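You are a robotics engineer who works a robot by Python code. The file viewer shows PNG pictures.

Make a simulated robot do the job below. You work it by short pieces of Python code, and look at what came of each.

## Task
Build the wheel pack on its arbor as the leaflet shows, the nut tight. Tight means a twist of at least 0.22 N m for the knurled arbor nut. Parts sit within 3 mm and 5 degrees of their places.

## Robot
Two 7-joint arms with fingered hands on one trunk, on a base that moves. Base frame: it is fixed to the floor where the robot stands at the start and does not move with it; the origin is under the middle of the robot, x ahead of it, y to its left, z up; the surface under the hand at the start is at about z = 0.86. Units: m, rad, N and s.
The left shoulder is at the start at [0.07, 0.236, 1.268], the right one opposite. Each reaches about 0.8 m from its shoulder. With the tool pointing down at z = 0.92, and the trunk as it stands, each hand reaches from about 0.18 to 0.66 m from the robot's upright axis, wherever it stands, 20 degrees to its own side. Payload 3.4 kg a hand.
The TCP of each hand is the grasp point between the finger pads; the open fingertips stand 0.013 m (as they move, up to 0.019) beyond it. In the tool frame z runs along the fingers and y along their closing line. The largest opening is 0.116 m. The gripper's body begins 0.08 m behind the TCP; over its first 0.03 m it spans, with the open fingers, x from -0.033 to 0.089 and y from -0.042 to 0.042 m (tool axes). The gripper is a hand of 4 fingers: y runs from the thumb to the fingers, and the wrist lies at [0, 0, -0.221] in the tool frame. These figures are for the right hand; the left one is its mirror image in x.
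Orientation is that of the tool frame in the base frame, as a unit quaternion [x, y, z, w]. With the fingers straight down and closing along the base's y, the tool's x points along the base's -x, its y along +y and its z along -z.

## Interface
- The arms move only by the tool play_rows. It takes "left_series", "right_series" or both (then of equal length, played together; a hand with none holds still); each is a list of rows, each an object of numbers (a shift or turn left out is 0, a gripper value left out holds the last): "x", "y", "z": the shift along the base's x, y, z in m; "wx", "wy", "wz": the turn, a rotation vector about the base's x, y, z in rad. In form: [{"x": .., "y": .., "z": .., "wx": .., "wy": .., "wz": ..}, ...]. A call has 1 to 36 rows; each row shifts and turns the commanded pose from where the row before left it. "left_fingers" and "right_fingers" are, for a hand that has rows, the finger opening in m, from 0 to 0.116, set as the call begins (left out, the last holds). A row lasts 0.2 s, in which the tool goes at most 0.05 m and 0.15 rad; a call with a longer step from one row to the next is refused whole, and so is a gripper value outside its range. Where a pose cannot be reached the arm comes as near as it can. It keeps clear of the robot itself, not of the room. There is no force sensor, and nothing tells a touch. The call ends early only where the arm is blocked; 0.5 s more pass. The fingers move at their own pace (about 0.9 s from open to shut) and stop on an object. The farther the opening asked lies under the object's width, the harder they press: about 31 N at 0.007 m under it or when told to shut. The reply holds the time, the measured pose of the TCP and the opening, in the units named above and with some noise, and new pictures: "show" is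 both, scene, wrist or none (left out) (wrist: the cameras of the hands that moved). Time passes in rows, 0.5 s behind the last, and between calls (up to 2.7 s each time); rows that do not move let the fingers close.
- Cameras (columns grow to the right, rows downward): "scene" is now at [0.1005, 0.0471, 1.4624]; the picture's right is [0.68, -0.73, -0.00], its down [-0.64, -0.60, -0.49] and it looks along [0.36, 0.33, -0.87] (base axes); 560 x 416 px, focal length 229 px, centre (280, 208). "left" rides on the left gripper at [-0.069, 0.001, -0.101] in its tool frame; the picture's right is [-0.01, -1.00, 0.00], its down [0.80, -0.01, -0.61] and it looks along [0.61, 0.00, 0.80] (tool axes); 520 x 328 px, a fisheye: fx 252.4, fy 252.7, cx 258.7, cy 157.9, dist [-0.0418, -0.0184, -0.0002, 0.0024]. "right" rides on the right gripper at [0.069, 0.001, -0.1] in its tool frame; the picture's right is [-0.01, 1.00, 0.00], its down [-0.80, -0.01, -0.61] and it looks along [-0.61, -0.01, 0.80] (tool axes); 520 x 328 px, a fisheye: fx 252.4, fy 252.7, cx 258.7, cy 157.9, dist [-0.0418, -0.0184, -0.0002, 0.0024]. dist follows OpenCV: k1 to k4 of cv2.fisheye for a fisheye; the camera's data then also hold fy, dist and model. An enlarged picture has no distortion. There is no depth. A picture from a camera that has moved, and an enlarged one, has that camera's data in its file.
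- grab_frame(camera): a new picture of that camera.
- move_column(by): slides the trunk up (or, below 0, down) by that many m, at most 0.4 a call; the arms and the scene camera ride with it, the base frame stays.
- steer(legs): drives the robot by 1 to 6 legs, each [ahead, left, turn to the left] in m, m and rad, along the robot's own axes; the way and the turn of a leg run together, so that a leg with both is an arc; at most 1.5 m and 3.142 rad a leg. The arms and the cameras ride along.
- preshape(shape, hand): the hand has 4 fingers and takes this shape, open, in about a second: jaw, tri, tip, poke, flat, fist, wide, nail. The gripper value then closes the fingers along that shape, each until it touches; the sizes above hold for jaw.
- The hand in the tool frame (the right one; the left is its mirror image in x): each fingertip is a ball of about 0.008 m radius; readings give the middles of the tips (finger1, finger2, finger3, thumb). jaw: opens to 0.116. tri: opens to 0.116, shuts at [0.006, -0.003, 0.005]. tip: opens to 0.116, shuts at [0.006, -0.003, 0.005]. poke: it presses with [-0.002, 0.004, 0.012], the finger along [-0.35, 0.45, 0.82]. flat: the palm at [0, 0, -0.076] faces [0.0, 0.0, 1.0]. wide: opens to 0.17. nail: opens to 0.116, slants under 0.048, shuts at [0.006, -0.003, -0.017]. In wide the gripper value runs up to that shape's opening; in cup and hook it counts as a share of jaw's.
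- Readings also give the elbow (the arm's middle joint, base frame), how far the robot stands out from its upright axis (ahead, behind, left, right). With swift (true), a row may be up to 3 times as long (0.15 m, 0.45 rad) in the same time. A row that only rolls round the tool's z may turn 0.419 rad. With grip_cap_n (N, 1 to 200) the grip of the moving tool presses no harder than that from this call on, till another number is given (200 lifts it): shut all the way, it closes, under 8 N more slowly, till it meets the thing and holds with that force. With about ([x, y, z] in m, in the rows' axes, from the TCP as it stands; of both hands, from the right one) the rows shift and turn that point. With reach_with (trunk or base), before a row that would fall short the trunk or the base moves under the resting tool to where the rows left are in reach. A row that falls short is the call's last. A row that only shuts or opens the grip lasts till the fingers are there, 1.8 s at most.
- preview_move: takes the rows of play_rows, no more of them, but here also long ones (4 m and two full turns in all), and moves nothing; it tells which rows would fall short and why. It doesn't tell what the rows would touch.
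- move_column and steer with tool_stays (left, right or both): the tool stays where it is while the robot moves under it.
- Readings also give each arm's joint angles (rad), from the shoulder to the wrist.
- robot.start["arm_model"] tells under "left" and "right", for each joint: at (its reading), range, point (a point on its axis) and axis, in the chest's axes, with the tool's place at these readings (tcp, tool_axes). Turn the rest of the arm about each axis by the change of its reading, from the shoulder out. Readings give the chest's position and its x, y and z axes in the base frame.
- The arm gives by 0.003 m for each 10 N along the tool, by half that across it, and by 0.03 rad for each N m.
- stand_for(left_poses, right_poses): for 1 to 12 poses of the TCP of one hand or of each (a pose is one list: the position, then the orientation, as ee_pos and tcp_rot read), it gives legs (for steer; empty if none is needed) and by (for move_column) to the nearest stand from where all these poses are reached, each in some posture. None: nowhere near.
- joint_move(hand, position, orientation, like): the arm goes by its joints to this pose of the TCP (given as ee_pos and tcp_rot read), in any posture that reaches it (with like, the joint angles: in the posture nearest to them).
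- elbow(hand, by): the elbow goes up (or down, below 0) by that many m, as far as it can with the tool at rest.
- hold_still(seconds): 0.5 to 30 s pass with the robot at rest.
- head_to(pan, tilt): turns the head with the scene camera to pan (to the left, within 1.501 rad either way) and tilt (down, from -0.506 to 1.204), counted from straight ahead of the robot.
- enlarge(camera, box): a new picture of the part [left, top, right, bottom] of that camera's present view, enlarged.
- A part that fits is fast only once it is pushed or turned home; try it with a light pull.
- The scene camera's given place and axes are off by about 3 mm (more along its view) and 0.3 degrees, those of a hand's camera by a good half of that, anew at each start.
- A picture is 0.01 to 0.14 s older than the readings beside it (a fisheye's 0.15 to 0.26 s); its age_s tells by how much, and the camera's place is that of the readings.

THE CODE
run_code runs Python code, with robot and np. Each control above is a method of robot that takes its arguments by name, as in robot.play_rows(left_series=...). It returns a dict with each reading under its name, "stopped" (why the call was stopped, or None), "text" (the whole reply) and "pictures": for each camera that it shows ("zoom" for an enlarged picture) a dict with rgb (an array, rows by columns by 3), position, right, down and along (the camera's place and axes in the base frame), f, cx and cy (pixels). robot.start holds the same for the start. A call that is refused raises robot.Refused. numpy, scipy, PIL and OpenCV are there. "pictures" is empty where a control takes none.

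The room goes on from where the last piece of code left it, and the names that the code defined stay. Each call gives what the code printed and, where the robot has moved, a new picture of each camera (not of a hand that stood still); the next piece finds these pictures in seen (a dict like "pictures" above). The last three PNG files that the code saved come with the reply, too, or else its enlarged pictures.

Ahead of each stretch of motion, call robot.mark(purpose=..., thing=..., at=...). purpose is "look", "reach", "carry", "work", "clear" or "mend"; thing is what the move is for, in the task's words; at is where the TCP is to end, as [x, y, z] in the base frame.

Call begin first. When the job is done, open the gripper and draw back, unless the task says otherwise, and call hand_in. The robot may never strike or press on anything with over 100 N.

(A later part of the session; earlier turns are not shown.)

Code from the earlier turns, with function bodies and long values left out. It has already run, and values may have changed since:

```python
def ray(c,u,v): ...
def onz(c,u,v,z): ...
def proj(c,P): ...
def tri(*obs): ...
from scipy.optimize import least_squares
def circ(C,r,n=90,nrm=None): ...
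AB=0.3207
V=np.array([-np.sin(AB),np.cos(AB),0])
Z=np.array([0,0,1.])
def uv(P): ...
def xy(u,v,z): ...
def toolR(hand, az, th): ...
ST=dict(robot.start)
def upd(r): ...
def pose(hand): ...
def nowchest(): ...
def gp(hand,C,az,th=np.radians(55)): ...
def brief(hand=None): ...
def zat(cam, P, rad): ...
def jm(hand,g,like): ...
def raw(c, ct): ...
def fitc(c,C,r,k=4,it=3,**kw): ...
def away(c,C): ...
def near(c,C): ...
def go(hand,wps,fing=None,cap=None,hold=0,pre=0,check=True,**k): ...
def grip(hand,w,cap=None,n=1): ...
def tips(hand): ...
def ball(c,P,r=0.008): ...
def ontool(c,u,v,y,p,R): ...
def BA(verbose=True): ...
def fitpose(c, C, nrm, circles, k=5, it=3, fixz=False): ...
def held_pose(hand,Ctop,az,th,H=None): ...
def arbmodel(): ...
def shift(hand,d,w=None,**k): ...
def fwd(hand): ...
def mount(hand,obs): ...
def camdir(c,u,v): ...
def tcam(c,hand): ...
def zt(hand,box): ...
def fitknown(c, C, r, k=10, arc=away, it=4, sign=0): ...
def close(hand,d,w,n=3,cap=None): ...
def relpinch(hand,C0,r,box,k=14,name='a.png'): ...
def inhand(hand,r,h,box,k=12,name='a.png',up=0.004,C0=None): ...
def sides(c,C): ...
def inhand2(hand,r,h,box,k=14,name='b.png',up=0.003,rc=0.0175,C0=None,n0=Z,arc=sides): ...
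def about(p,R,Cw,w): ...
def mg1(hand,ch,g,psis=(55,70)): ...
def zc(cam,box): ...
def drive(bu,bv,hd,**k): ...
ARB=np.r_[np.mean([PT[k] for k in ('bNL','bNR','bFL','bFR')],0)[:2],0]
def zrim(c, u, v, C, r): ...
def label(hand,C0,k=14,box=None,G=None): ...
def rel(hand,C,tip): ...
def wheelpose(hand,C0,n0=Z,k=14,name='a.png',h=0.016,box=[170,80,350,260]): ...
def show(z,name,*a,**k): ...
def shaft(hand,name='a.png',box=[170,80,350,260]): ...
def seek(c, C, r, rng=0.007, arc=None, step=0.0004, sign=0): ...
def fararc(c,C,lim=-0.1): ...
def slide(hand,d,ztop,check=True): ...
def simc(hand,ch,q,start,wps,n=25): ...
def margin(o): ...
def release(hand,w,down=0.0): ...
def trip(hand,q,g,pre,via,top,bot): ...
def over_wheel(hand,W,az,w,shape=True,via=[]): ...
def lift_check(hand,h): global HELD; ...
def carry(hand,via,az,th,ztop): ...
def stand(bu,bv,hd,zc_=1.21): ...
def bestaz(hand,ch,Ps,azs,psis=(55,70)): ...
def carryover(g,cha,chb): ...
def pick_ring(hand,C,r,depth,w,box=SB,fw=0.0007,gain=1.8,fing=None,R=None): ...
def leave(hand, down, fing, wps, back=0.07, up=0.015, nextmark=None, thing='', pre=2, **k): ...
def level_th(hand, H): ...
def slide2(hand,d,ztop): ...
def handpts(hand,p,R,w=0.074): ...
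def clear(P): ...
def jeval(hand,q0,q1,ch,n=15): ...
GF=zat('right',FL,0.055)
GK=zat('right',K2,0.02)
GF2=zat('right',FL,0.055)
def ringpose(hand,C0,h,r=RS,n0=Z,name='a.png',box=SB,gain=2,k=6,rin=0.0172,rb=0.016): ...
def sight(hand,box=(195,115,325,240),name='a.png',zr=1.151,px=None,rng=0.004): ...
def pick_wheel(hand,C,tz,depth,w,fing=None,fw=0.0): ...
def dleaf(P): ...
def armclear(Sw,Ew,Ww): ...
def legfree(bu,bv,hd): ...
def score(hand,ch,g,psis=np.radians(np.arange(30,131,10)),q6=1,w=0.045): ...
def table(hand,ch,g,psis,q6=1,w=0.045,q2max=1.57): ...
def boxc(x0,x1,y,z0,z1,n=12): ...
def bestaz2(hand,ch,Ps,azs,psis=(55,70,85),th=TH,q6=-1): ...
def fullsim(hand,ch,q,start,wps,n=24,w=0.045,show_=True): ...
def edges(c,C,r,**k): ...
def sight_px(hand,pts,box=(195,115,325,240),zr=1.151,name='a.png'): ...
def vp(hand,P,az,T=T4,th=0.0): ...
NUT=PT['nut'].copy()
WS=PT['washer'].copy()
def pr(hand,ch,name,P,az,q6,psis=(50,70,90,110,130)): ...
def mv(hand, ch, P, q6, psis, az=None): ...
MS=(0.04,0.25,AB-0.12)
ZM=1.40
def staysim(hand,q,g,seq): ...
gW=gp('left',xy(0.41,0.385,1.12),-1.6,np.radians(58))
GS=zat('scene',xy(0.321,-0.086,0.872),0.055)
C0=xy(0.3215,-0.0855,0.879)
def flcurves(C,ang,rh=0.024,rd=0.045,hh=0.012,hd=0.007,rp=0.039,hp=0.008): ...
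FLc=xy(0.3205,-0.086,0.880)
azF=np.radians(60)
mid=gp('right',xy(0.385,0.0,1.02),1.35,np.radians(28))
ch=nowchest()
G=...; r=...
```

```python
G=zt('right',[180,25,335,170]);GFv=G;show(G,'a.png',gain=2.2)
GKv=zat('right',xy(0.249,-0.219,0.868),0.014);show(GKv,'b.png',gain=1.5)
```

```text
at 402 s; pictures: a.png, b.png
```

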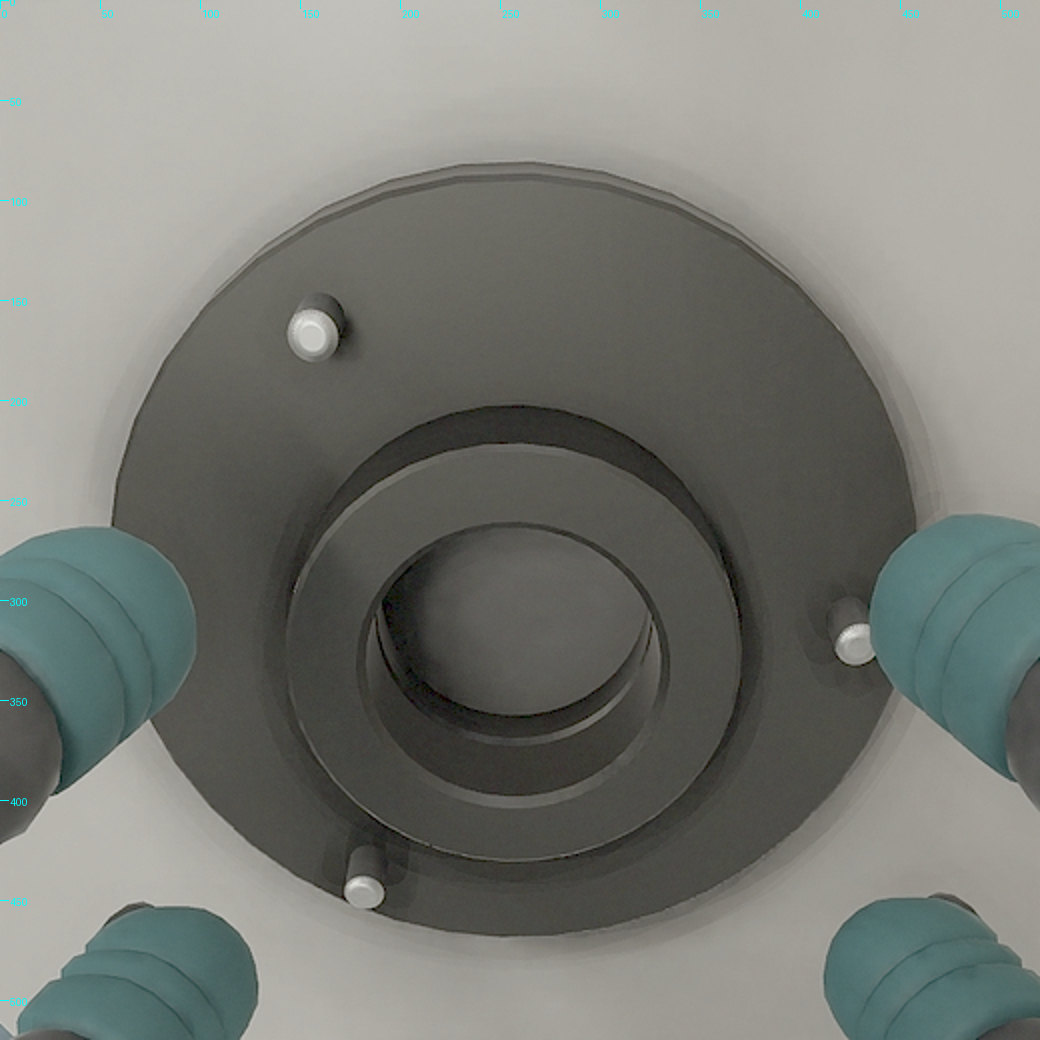

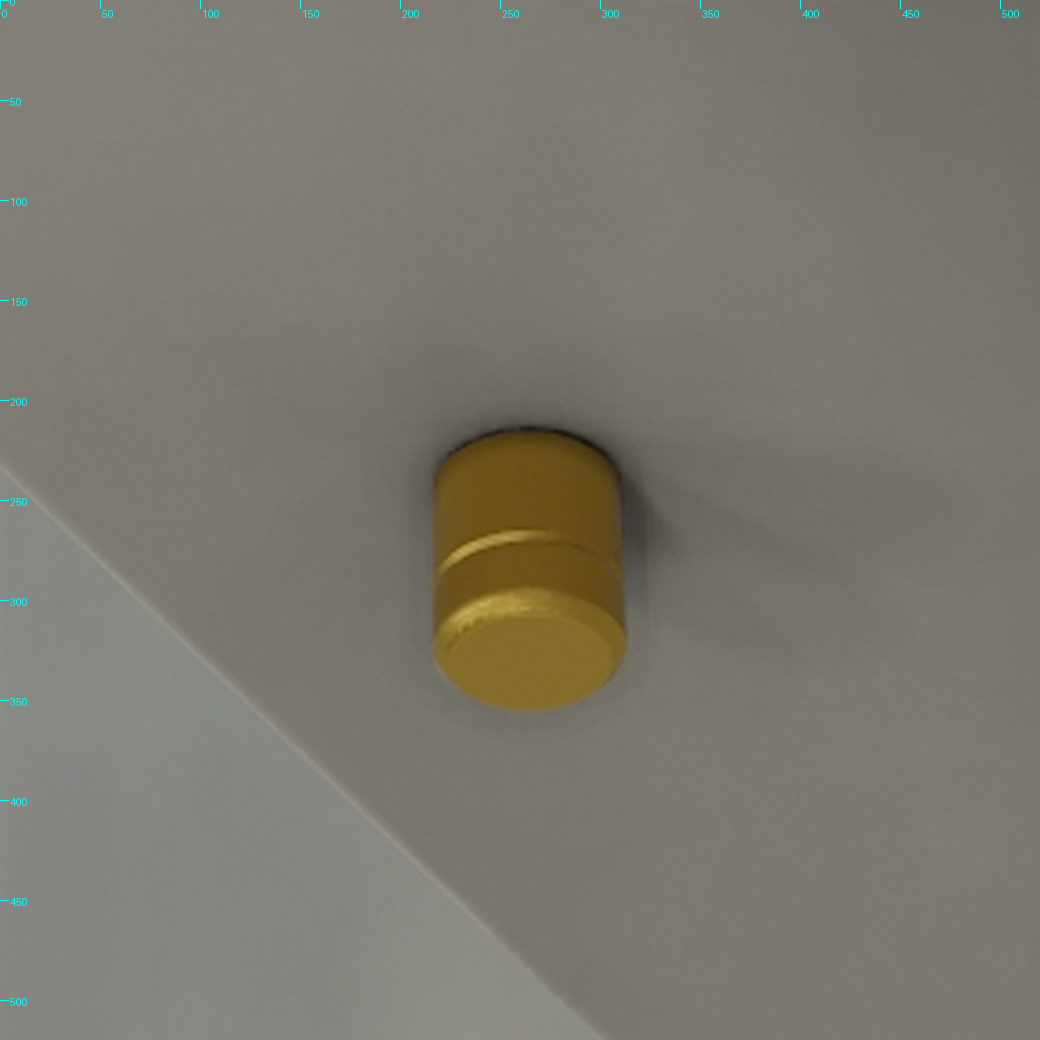

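```python
def rad(G,px,C): return np.linalg.norm(onz(G,*px,C[2])[:2]-C[:2])
pegs=[(156.5,169),(427,322),(182,446.5)];hub=[(257,222),(143,325),(370,322),(257,431),(170,263),(345,263)];bore=[(257,260),(179,332),(335,330),(257,404)]
disc=[(257,88),(257,468),(56,262),(458,262),(110,150),(400,148)]
def ff(x):
    C=x[:3];o=[]
    for px,a in zip(pegs,(90,-30,210)):
        a=AB+np.radians(a)+x[3];o+=list(proj(G,C+0.039*np.array([np.cos(a),np.sin(a),0])-x[4]*Z)-px)
    o+=[(rad(G,px,C)-x[5])*4500 for px in hub]+[(rad(G,px,C)-x[8])*4500 for px in bore]+[(rad(G,px,C-x[6]*Z)-x[7])*4500 for px in disc]+[(rad(G,(257,202),C-x[6]*Z)-x[5])*4500]
    return np.array(o)
s=least_squares(ff,np.r_[FLc,0,0.005,0.025,0.0135,0.0475,0.017],x_scale=0.001);x=s.x
print(uv(x[:3]),'yaw %.1f'%np.degrees(x[3]),'peg top below hub top, rh, hh, rd, rbore',(x[4:]*1e3).round(1),s.fun.round(1))
print('disc bottom',zrim(G,257,81,x[:3],x[7]));FLm=x[:3].copy();FX=x.copy()
p,R=pose('right');print('in tool',(R.T@(FLm-p)*1e3).round(1))
a=onz(GKv,217,322,0.872);b=onz(GKv,313,322,0.872);print('cap dia',np.linalg.norm(a-b))
P,e=tri((GKv,264,331),(GK,290,314));print('cap2 top',uv(P),np.round(e,4));print(zrim(GKv,264,214,P,0.0058),zrim(GKv,264,295,P,0.0058))
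```

```text
[ 0.3187 -0.0888  0.8784] yaw -0.4 peg top below hub top, rh, hh, rd, rbore [ 6.4 24.9 13.6 46.7 17.3] [ 0.1  0.5  1.6  0.4  0.5 -1.1  1.7 -0.1 -0.3  0.6 -1.9 -0.3  1.  -1.  -0.4  0.4  1.2  0.1  0.   0.7 -0.9 -1.   0.4]
disc bottom 0.8555
in tool [-5.7 -2.1 42.8]
cap dia 0.012887776498621436
cap2 top [ 0.2464 -0.2259  0.8739] [0.001 0.001]
0.8601 0.8727
at 402 s; pictures: none, as the robot has not moved
```

```python
R=toolR('right',AB+azF,0);g=vp('right',FLm-0.0042*Z,azF)
r=go('right',[(g[0]+0.014*Z,R),g],v=0.014,vend=0.003,rnd=0.006);brief('right')
def flfit(hand,C0,ang,name='a.png',box=[185,60,335,200],tilt=False):
    # pose of the flange from hub rim, bore chamfer and disc rim
    p,R=pose(hand);G=zt(hand,box);C=np.array(C0,float)
    for it in range(4):
        k=10 if it==0 else 4;aw=away(G,C);nr=lambda q:not aw(q)
        D=[(0.0249,0,np.array([ray(G,u,v) for u,v in edges(G,C,0.0249,k=k,arc=lambda q:abs(q@fwd2(R))>0.019)])),(0.0173,0,np.array([ray(G,u,v) for u,v in edges(G,C,0.0173,k=min(k,5))]))]
        def ff(x):
            return np.concatenate([np.linalg.norm(G['position']+d*((x[2]-dz-G['position'][2])/d[:,2])[:,None]-(x-dz*Z),axis=1)-r_ for r_,dz,d in D])
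        s=least_squares(ff,C,loss='cauchy',f_scale=0.00015,x_scale=0.001);C=s.x
    print('flange in tool',(R.T@(C-p)*1e3).round(1),uv(C),'res %.2f'%(np.median(abs(s.fun))*1e3))
    show(G,name,gain=2.2,curves=flcurves(C,ang,rh=0.0249,rd=0.0467,hh=0.0136,hp=0.0072));return C,G
def fwd2(R): return R[:,0]
C,G=flfit('right',FLm,np.radians(90))
```

```text
right tcp [0.3277 0.0151 0.8823] pinch uv [ 0.3063 -0.1055  0.8774] tilt 0.2 w 0.0537 q [0.407, 1.155, -1.239, 1.852, -2.267, 1.005, -1.927] elb [ 0.11 -0.23  1.28]
t 403.1 base [-0.0443, 0.2612, 0.191] chest [-0.0399, 0.2597, 1.4016] stopped None
flange in tool [3.9 2.1 2.2] [ 0.3195 -0.0866  0.8801] res 0.11
at 403 s; pictures: scene, right, a.png
```

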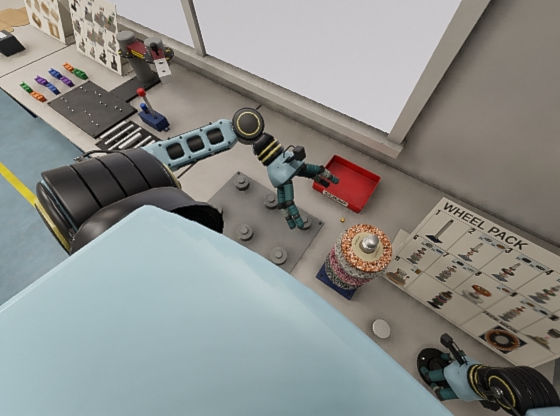

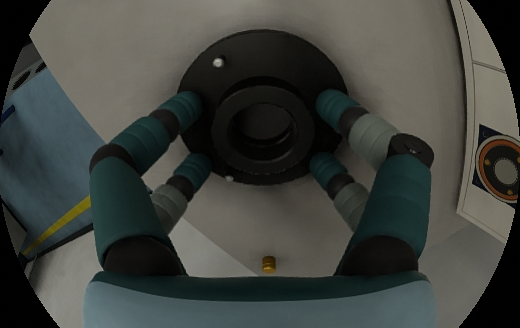

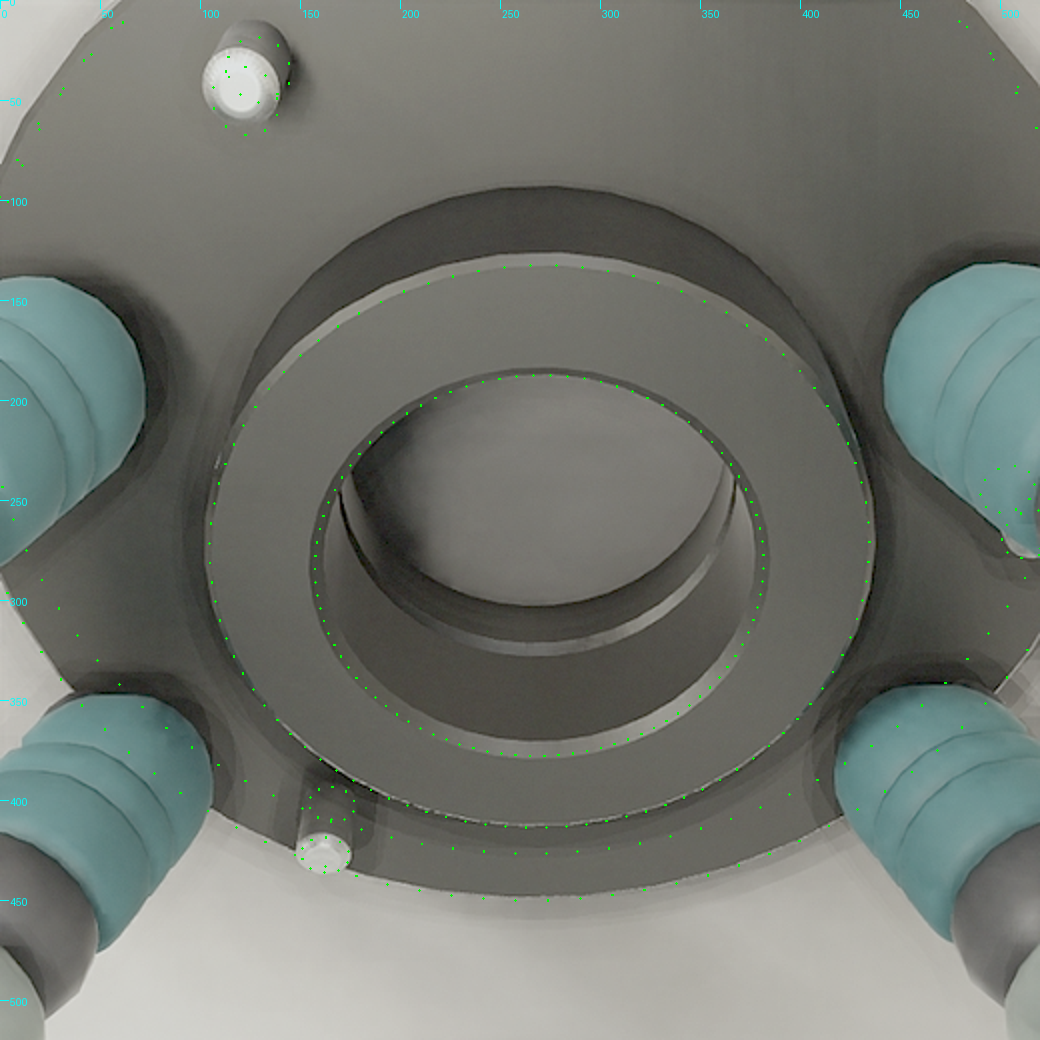

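```python
def flpx(hand,G,C0,pegs,hub,bore,ang0):
    def ff(x):
        C=x[:3];o=[]
        for px,a in pegs:
            a=AB+np.radians(a)+ang0+x[3];o+=list(proj(G,C+0.039*np.array([np.cos(a),np.sin(a),0])-FX[4]*Z)-px)
        o+=[(rad(G,px,C)-FX[5])*6000 for px in hub]+[(rad(G,px,C)-FX[8])*6000 for px in bore]
        return np.array(o)
    s=least_squares(ff,np.r_[C0,0],x_scale=0.001);p,R=pose(hand);print('in tool',(R.T@(s.x[:3]-p)*1e3).round(1),'yaw %.1f'%np.degrees(s.x[3]),uv(s.x[:3]),s.fun.round(1));return s.x
x=flpx('right',G,C,[((120.5,44),90),((162,428.5),210)],[(102,270),(438,268),(270,414),(270,127)],[(270,184),(154,281),(385,279),(270,379)],0)
```

```text
in tool [5.1 2.  0.8] yaw 0.0 [ 0.3201 -0.0856  0.8815] [-0.2  0.6 -0.5 -0.5  0.1  0.2 -0.4  0.7 -1.6 -0.  -0.7 -0.2]
at 403 s; pictures: none, as the robot has not moved
```

```python
p,R=pose('right');e=R@np.array([0.0043,0.002,0.0]);e[2]=0
upd(robot.play_rows(right_series=[dict(x=float(e[0]),y=float(e[1]))]))
close('right',[0,0,0],0.018,n=2);print(ST['right_grip_width'],ST['right_fingertips'])
robot.mark(purpose='carry',thing='outer flange',at=vp('right',ARB+1.124*Z,0.524)[0].tolist())
shift('right',0.025*Z,v=0.01,v0=0.003,vend=0.012);print(ST['right_grip_width'],ST['right_fingertips']);brief('right')
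p,R=pose('right');G=zt('right',[185,60,335,200]);show(G,'a.png',gain=2.2,curves=flcurves(p+R@np.array([0,0,0.0008]),np.radians(90),rh=0.0249,rd=0.0467,hh=0.0136,hp=0.0072))
G2=zat('scene',p,0.06);show(G2,'b.png',gain=2)
```

```text
0.0339 [[0.0186, 0.0234, 0.0045], [-0.0191, 0.023, 0.0037], [-0.0193, -0.0235, 0.0039], [0.0201, -0.0216, 0.0026]]
0.0334 [[0.0186, 0.0234, 0.0045], [-0.0191, 0.023, 0.0037], [-0.0193, -0.0235, 0.0039], [0.0201, -0.0216, 0.0026]]
right tcp [0.3311 0.0189 0.9047] pinch uv [ 0.3107 -0.1029  0.8997] tilt 0.3 w 0.0334 q [0.429, 1.196, -1.22, 1.93, -2.238, 1.058, -1.913] elb [ 0.11 -0.23  1.29]
t 406.4 base [-0.0443, 0.2612, 0.191] chest [-0.0378, 0.2601, 1.4011] stopped None
at 406 s; pictures: scene, right, a.png, b.png
```

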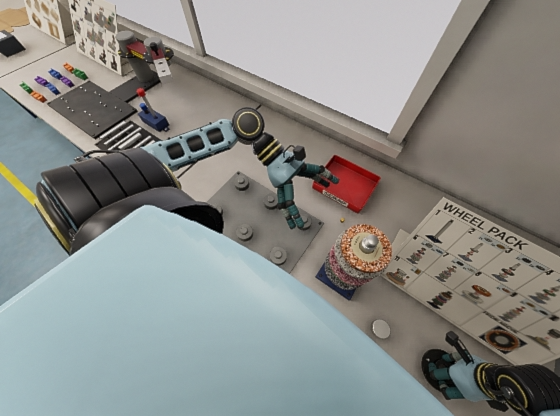

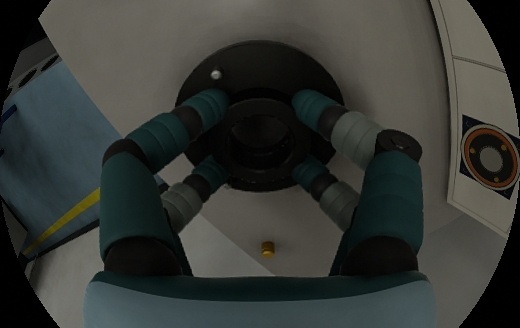

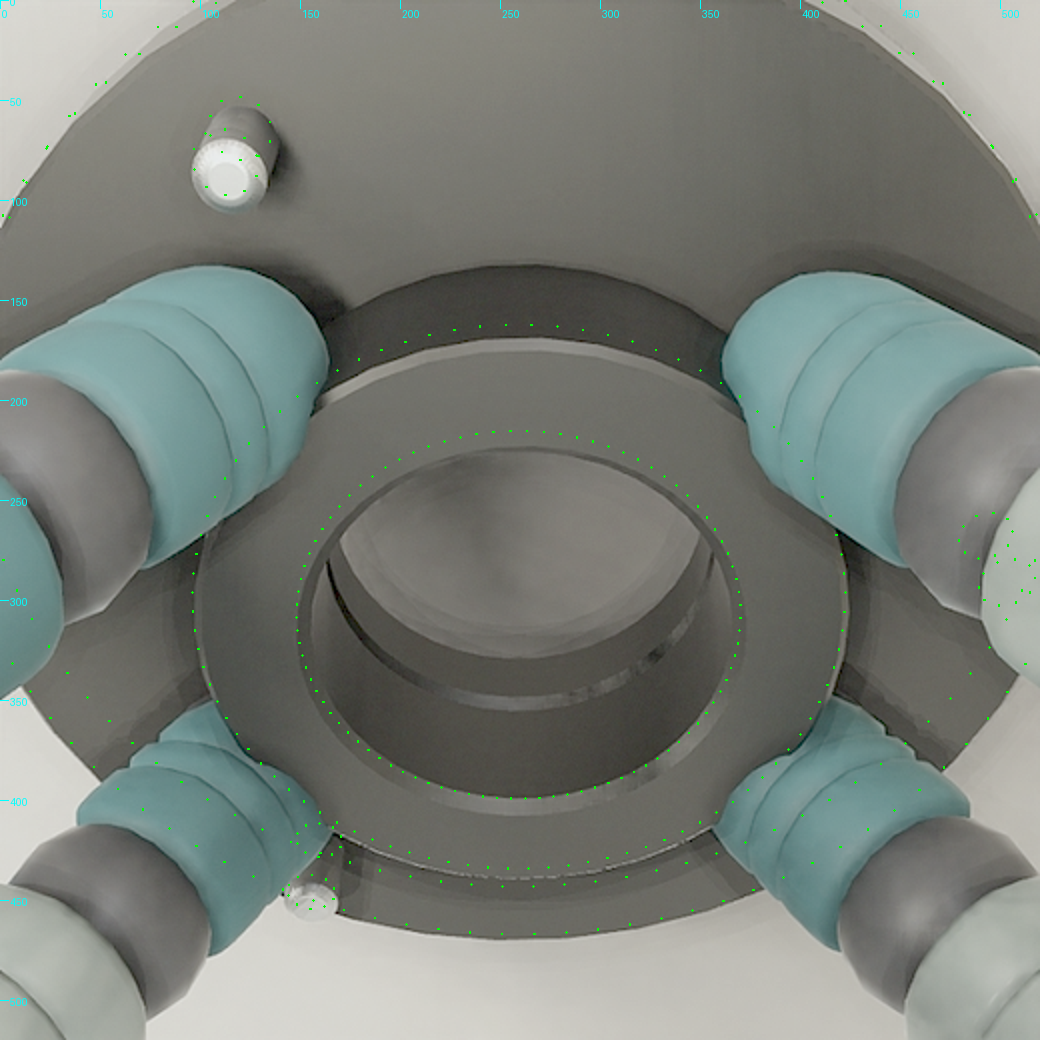

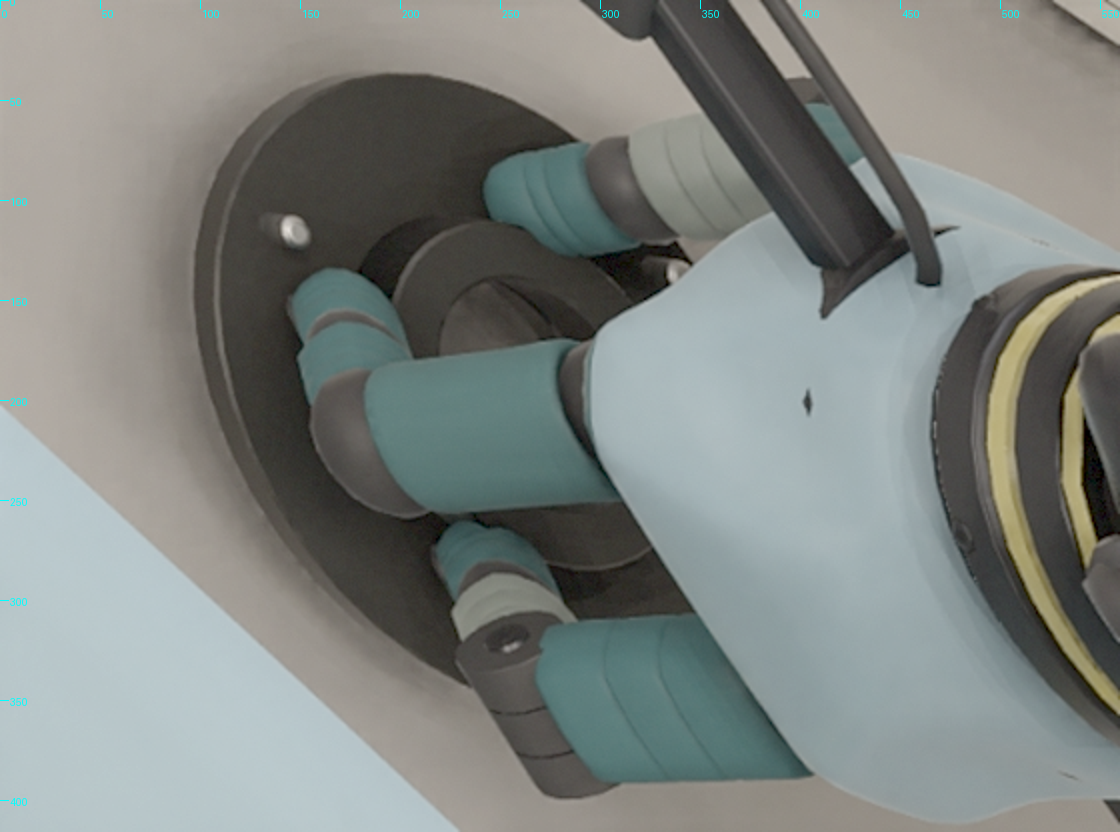

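```python
x=flpx('right',G,p,[((114,91),90),((155.5,451.5),210)],[(98,305),(424,302),(261,439),(261,169)],[(261,223),(149,315),(374,313),(261,407)],0)
HELD=dict(c=R.T@(x[:3]-p),h=0.0196,r=0.025);yawF=x[3]
aznow=np.arctan2(R[1,0],R[0,0])-AB;azp=aznow-np.radians(30)-yawF;print(aznow,azp)
ARBR=xy(0.398,0.2375,0)
via=[held_pose('right',xy(0.335,-0.06,0.98),aznow-0.08,0),held_pose('right',xy(0.385,0.10,1.19),azp+0.15,0),held_pose('right',ARBR+1.182*Z,azp,0)]
fullsim('right',nowchest(),np.array(ST['right_joint angles']),pose('right'),via)
r=go('right',via,v=0.038,w=0.1,rnd=0.06,vend=0.006,v0=0.008);brief('right')
p,R=pose('right');C=p+R@HELD['c'];G=zt('right',[185,60,335,200]);show(G,'a.png',gain=2.0,curves=flcurves(C,np.radians(60),rh=0.0249,rd=0.0467,hh=0.0136,hp=0.0072)+[circ(ARBR+1.151*Z,0.012)])
```

```text
in tool [-1.1  0.2  0.6] yaw 0.0 [ 0.3198 -0.0875  0.9041] [ 0.7 -0.9  1.7 -0.4 -0.2  0.5 -1.5  1.4 -1.5 -0.8  0.9  0.3]
1.0518857712004406 0.52774879635129
  marg/ok/q2max (0.03, True, 1.23) min|q6| 1.08 clear 0.092 at 0 elbow v -0.24 [ 1.15  0.17 -1.19  1.88 -1.91  1.96 -0.67]
right tcp [0.3006 0.3514 1.1807] pinch uv [0.3796 0.2291 1.1758] tilt 0.6 w 0.0334 q [1.443, 0.25, -1.445, 1.899, -1.66, 1.705, -0.592] elb [ 0.34 -0.06  1.37]
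t 411.2 base [-0.0443, 0.2612, 0.191] chest [-0.0369, 0.2618, 1.3986] stopped None
at 411 s; pictures: scene, right, a.png
```

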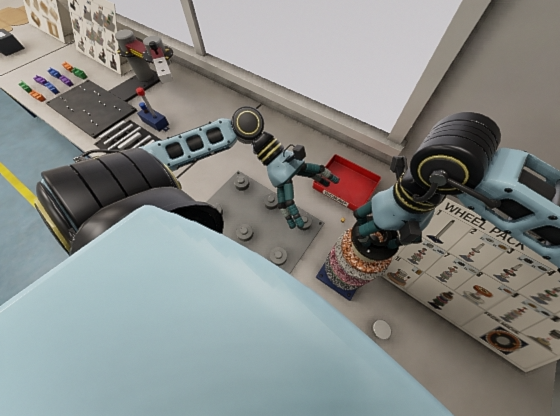

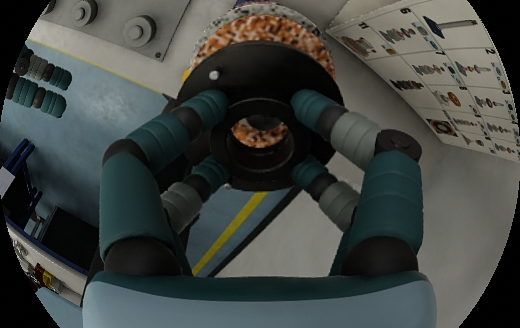

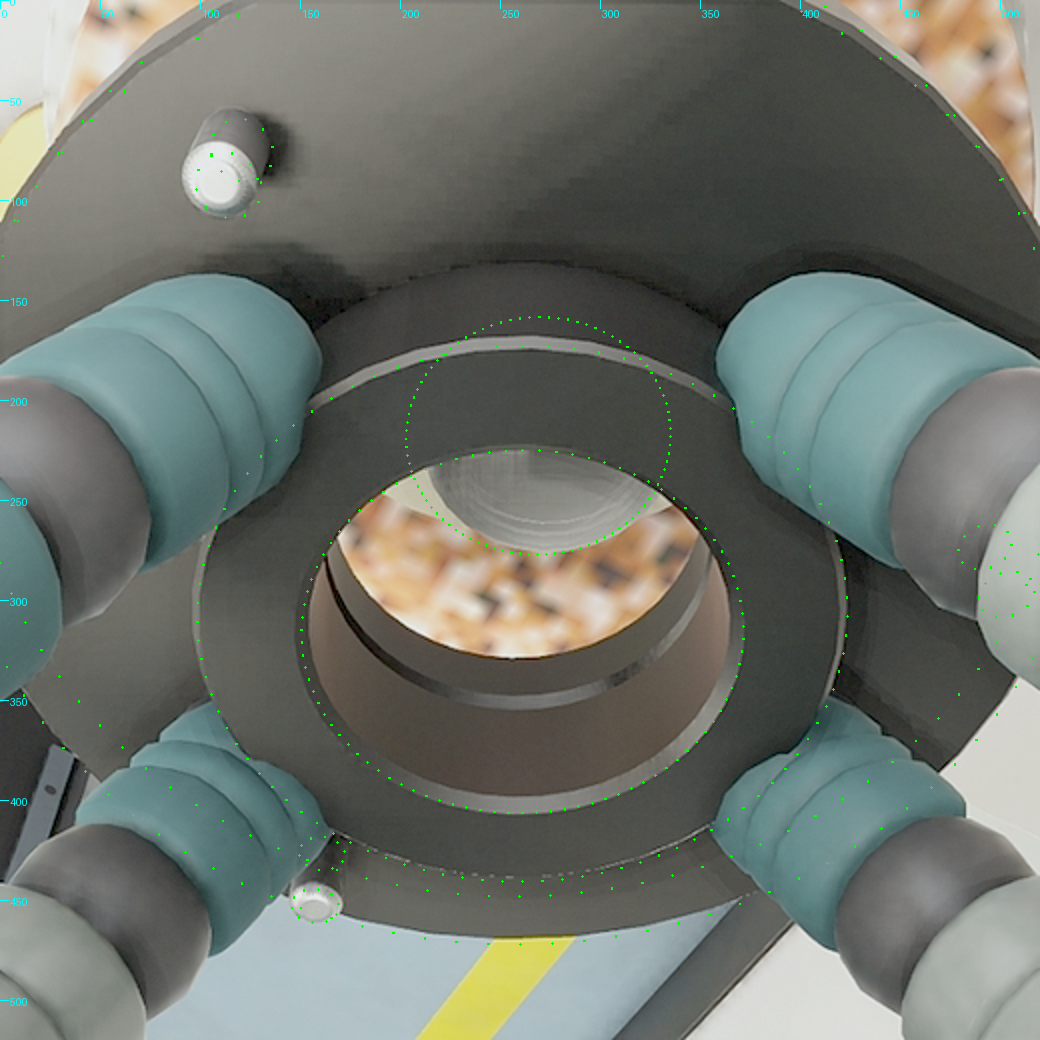

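```python
def circ_px(G,pts,z,r,A0):
    P=np.array([onz(G,u,v,z) for u,v in pts]);s=least_squares(lambda x:np.linalg.norm(P[:,:2]-x,axis=1)-r,A0[:2]);return np.r_[s.x,z],s.fun
A,e=circ_px(G,[(213,233),(228,257),(248,271),(272,276),(296,272),(318,258),(330,243)],1.151,0.012,ARBR)
Cb,e2=circ_px(G,[(258,222),(147,314),(372,313),(258,406)],C[2],0.0173,C)
d=(A-Cb)*[1,1,0];print(uv(A),uv(Cb),(R.T@d*1e3).round(1),(e*1e3).round(2))
r=go('right',[(p+d-0.005*Z,R),(p+d+(1.153-C[2])*Z,R)],v=0.009,v0=0.004,vend=0.003,rnd=0.002);brief('right')
p,R=pose('right');C=p+R@HELD['c'];G=zt('right',[185,60,335,200]);show(G,'a.png',gain=1.7,curves=[circ(C,0.0173),circ(C*[1,1,0]+1.151*Z,0.012)])
G2=zat('left',ARB+1.125*Z,0.06);show(G2,'b.png',gain=1.5)
```

```text
[0.399 0.237 1.151] [0.3953 0.2384 1.1801] [2.4 3.1 0. ] [-0.38 -0.22  0.15  0.28  0.18 -0.22 -0.41]
right tcp [0.3079 0.3513 1.1558] pinch uv [0.3865 0.2267 1.1509] tilt 0.6 w 0.0334 q [1.407, 0.26, -1.491, 1.88, -1.712, 1.662, -0.62] elb [ 0.34 -0.06  1.36]
t 413.1 base [-0.0443, 0.2612, 0.191] chest [-0.0368, 0.2618, 1.3986] stopped None
at 413 s; pictures: scene, right, a.png, b.png
```

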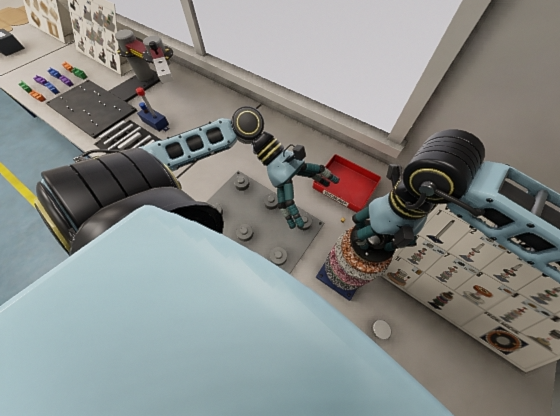

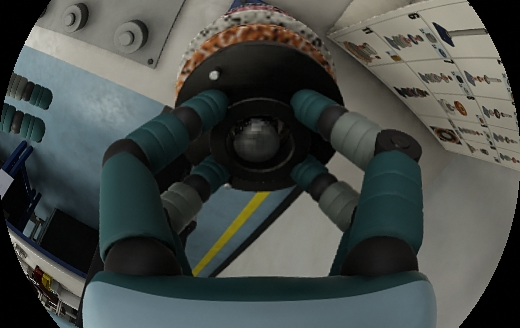

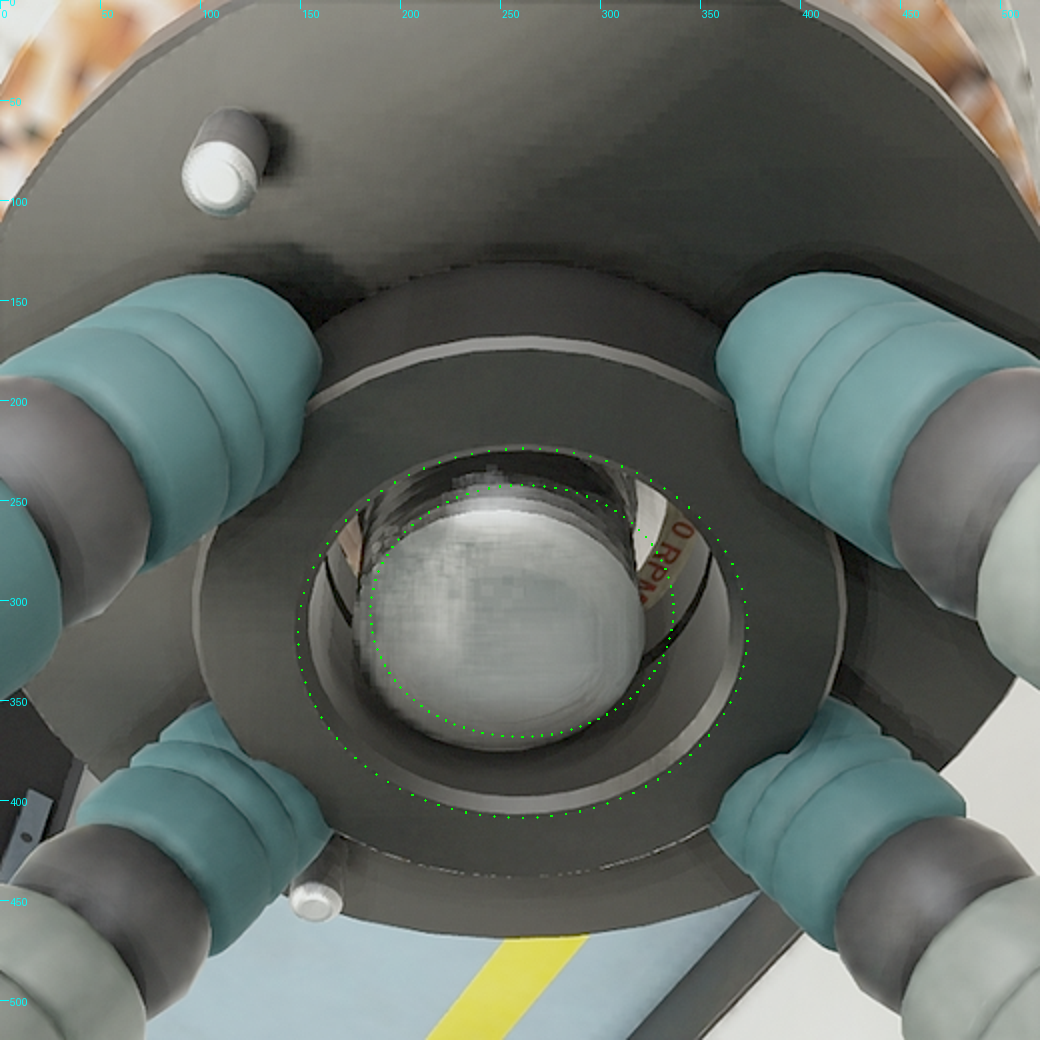

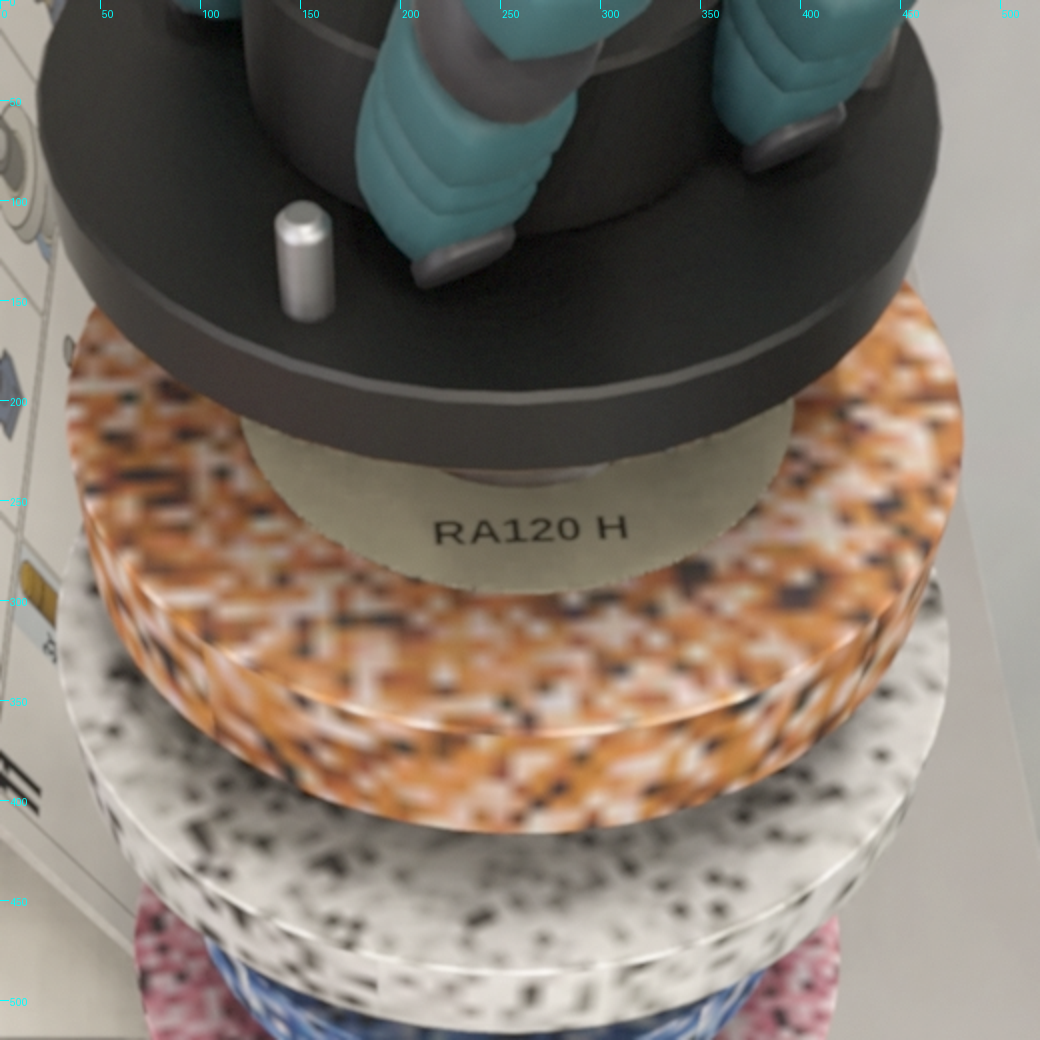

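```python
d=R@np.array([-0.0011,-0.0016,0]);d[2]=0
r=go('right',[(p+d-0.003*Z,R),(p+d+(1.1285-C[2])*Z,R)],v=0.008,v0=0.004,vend=0.002,rnd=0.002);brief('right')
p,R=pose('right');C=p+R@HELD['c'];print(uv(C));G=zt('right',[185,60,335,200]);show(G,'a.png',gain=1.7,curves=[circ(C,0.0173),circ(C*[1,1,0]+1.151*Z,0.012)])
G2=zat('left',ARB+1.115*Z,0.06);show(G2,'b.png',gain=1.5,curves=[circ(ARB+1.108*Z,0.0467),circ(ARB+1.108*Z,0.055)])
```

```text
right tcp [0.3047 0.3496 1.1308] pinch uv [0.3829 0.2261 1.1259] tilt 0.4 w 0.0335 q [1.37, 0.26, -1.536, 1.869, -1.759, 1.618, -0.627] elb [ 0.34 -0.06  1.35]
t 415.0 base [-0.0444, 0.2611, 0.191] chest [-0.0404, 0.2595, 1.3988] stopped None
[0.3985 0.235  1.1302]
at 415 s; pictures: scene, right, a.png, b.png
```

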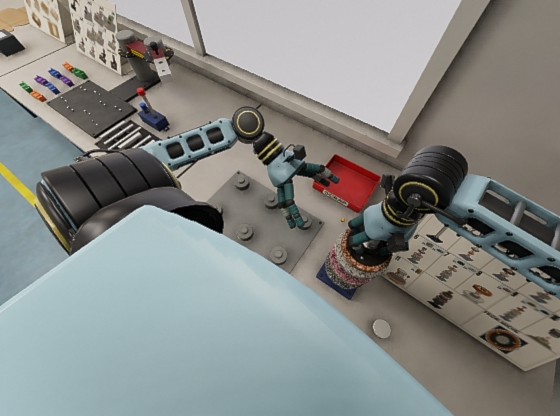

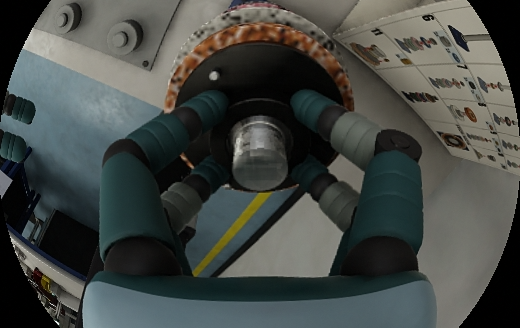

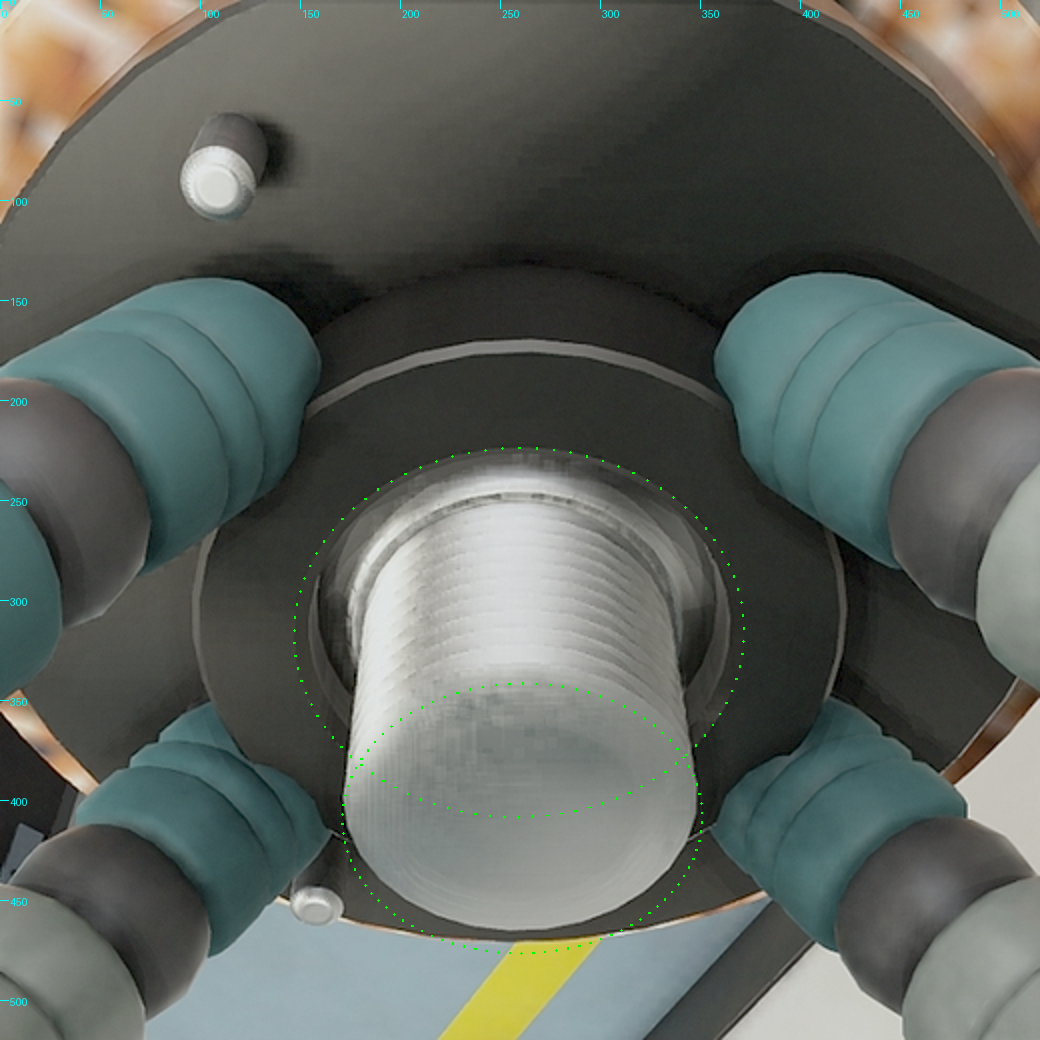

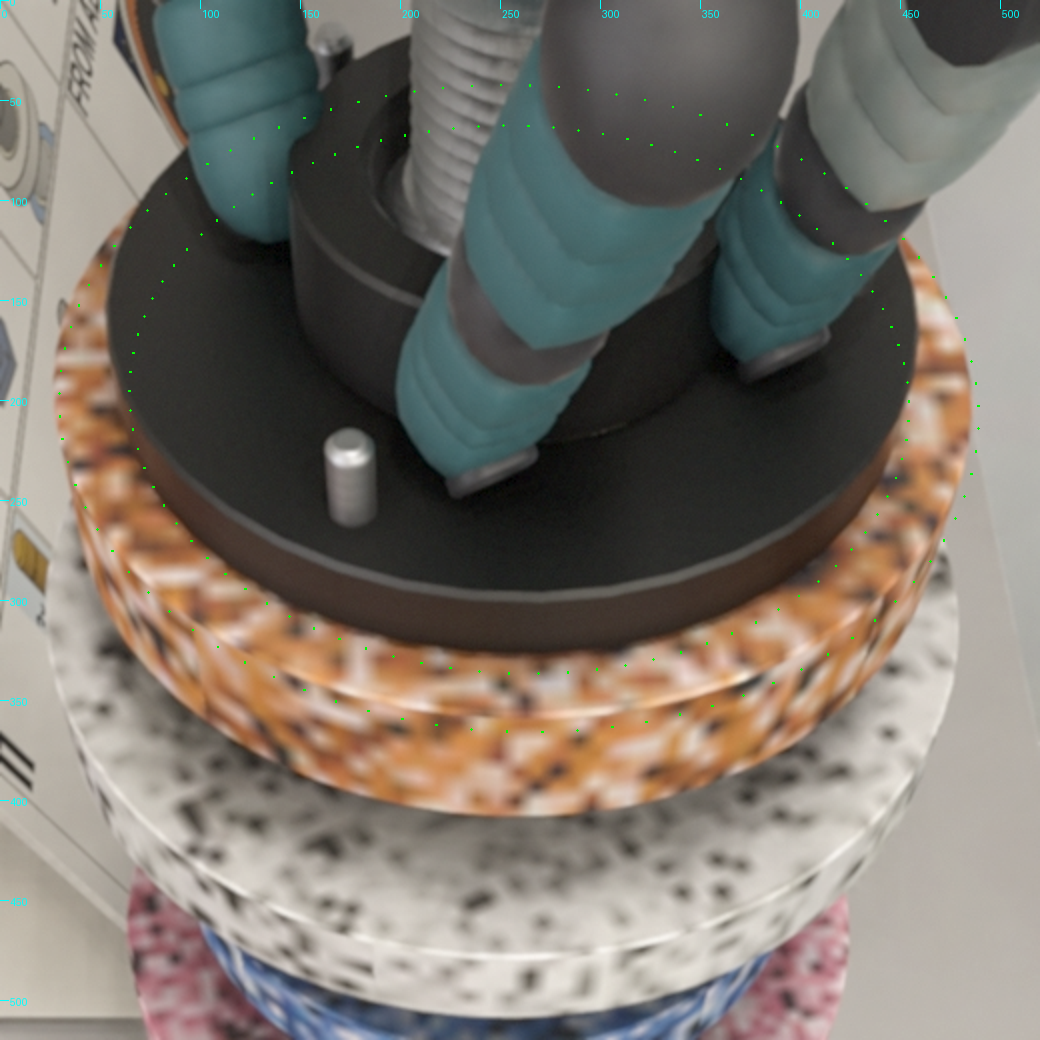

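```python
ch=nowchest();p,R=pose('right');azN=1.2
wps=[(p+0.055*Z,R),vp('right',xy(0.37,0.10,1.16),0.8),vp('right',NUT+0.04*Z,azN)]
fullsim('right',ch,np.array(ST['right_joint angles']),(p,R),wps)
robot.mark(purpose='clear',thing='outer flange',at=wps[0][0].tolist())
upd(robot.play_rows(right_series=[dict(z=-0.0008)]));close('right',[0,0,0],0.052,n=1)
robot.mark(purpose='reach',thing='knurled arbor nut',at=vp('right',NUT-0.01*Z,azN)[0].tolist())
r=go('right',wps,v=0.035,v0=0.008,rnd=0.035);brief('right')
G2=zat('left',ARB+1.12*Z,0.06);show(G2,'b.png',gain=1.8)
G=zt('right',[180,25,335,170]);GN=G;show(G,'a.png',gain=1.2,curves=[circ(NUT,0.023)])
ql=np.array(ST['left_joint angles'])
for az,azp in ((-3.3,-2.6),(-1.9,-1.9)):
    g=vp('left',WS,az);q1=fullsim('left',ch,ql,pose('left'),[vp('left',xy(0.30,0.345,1.02),az+0.2*(-1.6-az)),vp('left',WS+0.04*Z,az),g])
    top=vp('left',ARB+1.168*Z,azp);q2=fullsim('left',ch,q1,g,[vp('left',WS+0.05*Z+0.01*V,az),vp('left',xy(0.30,0.30,1.17),(az+azp)/2),top])
```

```text
marg/ok/q2max (0.24, True, 0.85) min|q6| 1.21 clear 0.099 at 20 elbow v -0.19 [ 1.02  0.81 -1.86  2.07 -2.27  1.21 -1.46]
right tcp [0.279  0.1738 0.9317] pinch uv [0.3126 0.0593 0.9267] tilt 0.1 w 0.052 q [0.998, 0.82, -1.847, 2.07, -2.293, 1.204, -1.45] elb [ 0.23 -0.18  1.28]
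t 421.9 base [-0.0443, 0.2612, 0.191] chest [-0.0382, 0.26, 1.3993] stopped None
  marg/ok/q2max (0.1, True, 1.03) min|q6| 1.22 clear 0.059 at 22 elbow v 0.59 [ 0.28  0.55 -1.36  1.91  0.39 -1.43 -0.27]
  marg/ok/q2max (0.03, True, 0.62) min|q6| 1.45 clear 0.060 at 0 elbow v 0.52 [ 1.1   0.36 -1.16  2.02  1.25 -1.95  0.61]
  marg/ok/q2max (0.04, True, 1.1) min|q6| 1.17 clear 0.059 at 21 elbow v 0.59 [ 0.13  0.51 -1.21  1.91  0.3  -1.47  1.01]
  marg/ok/q2max (0.03, True, 0.58) min|q6| 1.49 clear 0.060 at 0 elbow v 0.52 [ 1.12  0.37 -1.18  2.02  1.27 -1.93  1.31]
at 422 s; pictures: scene, right, b.png, a.png
```

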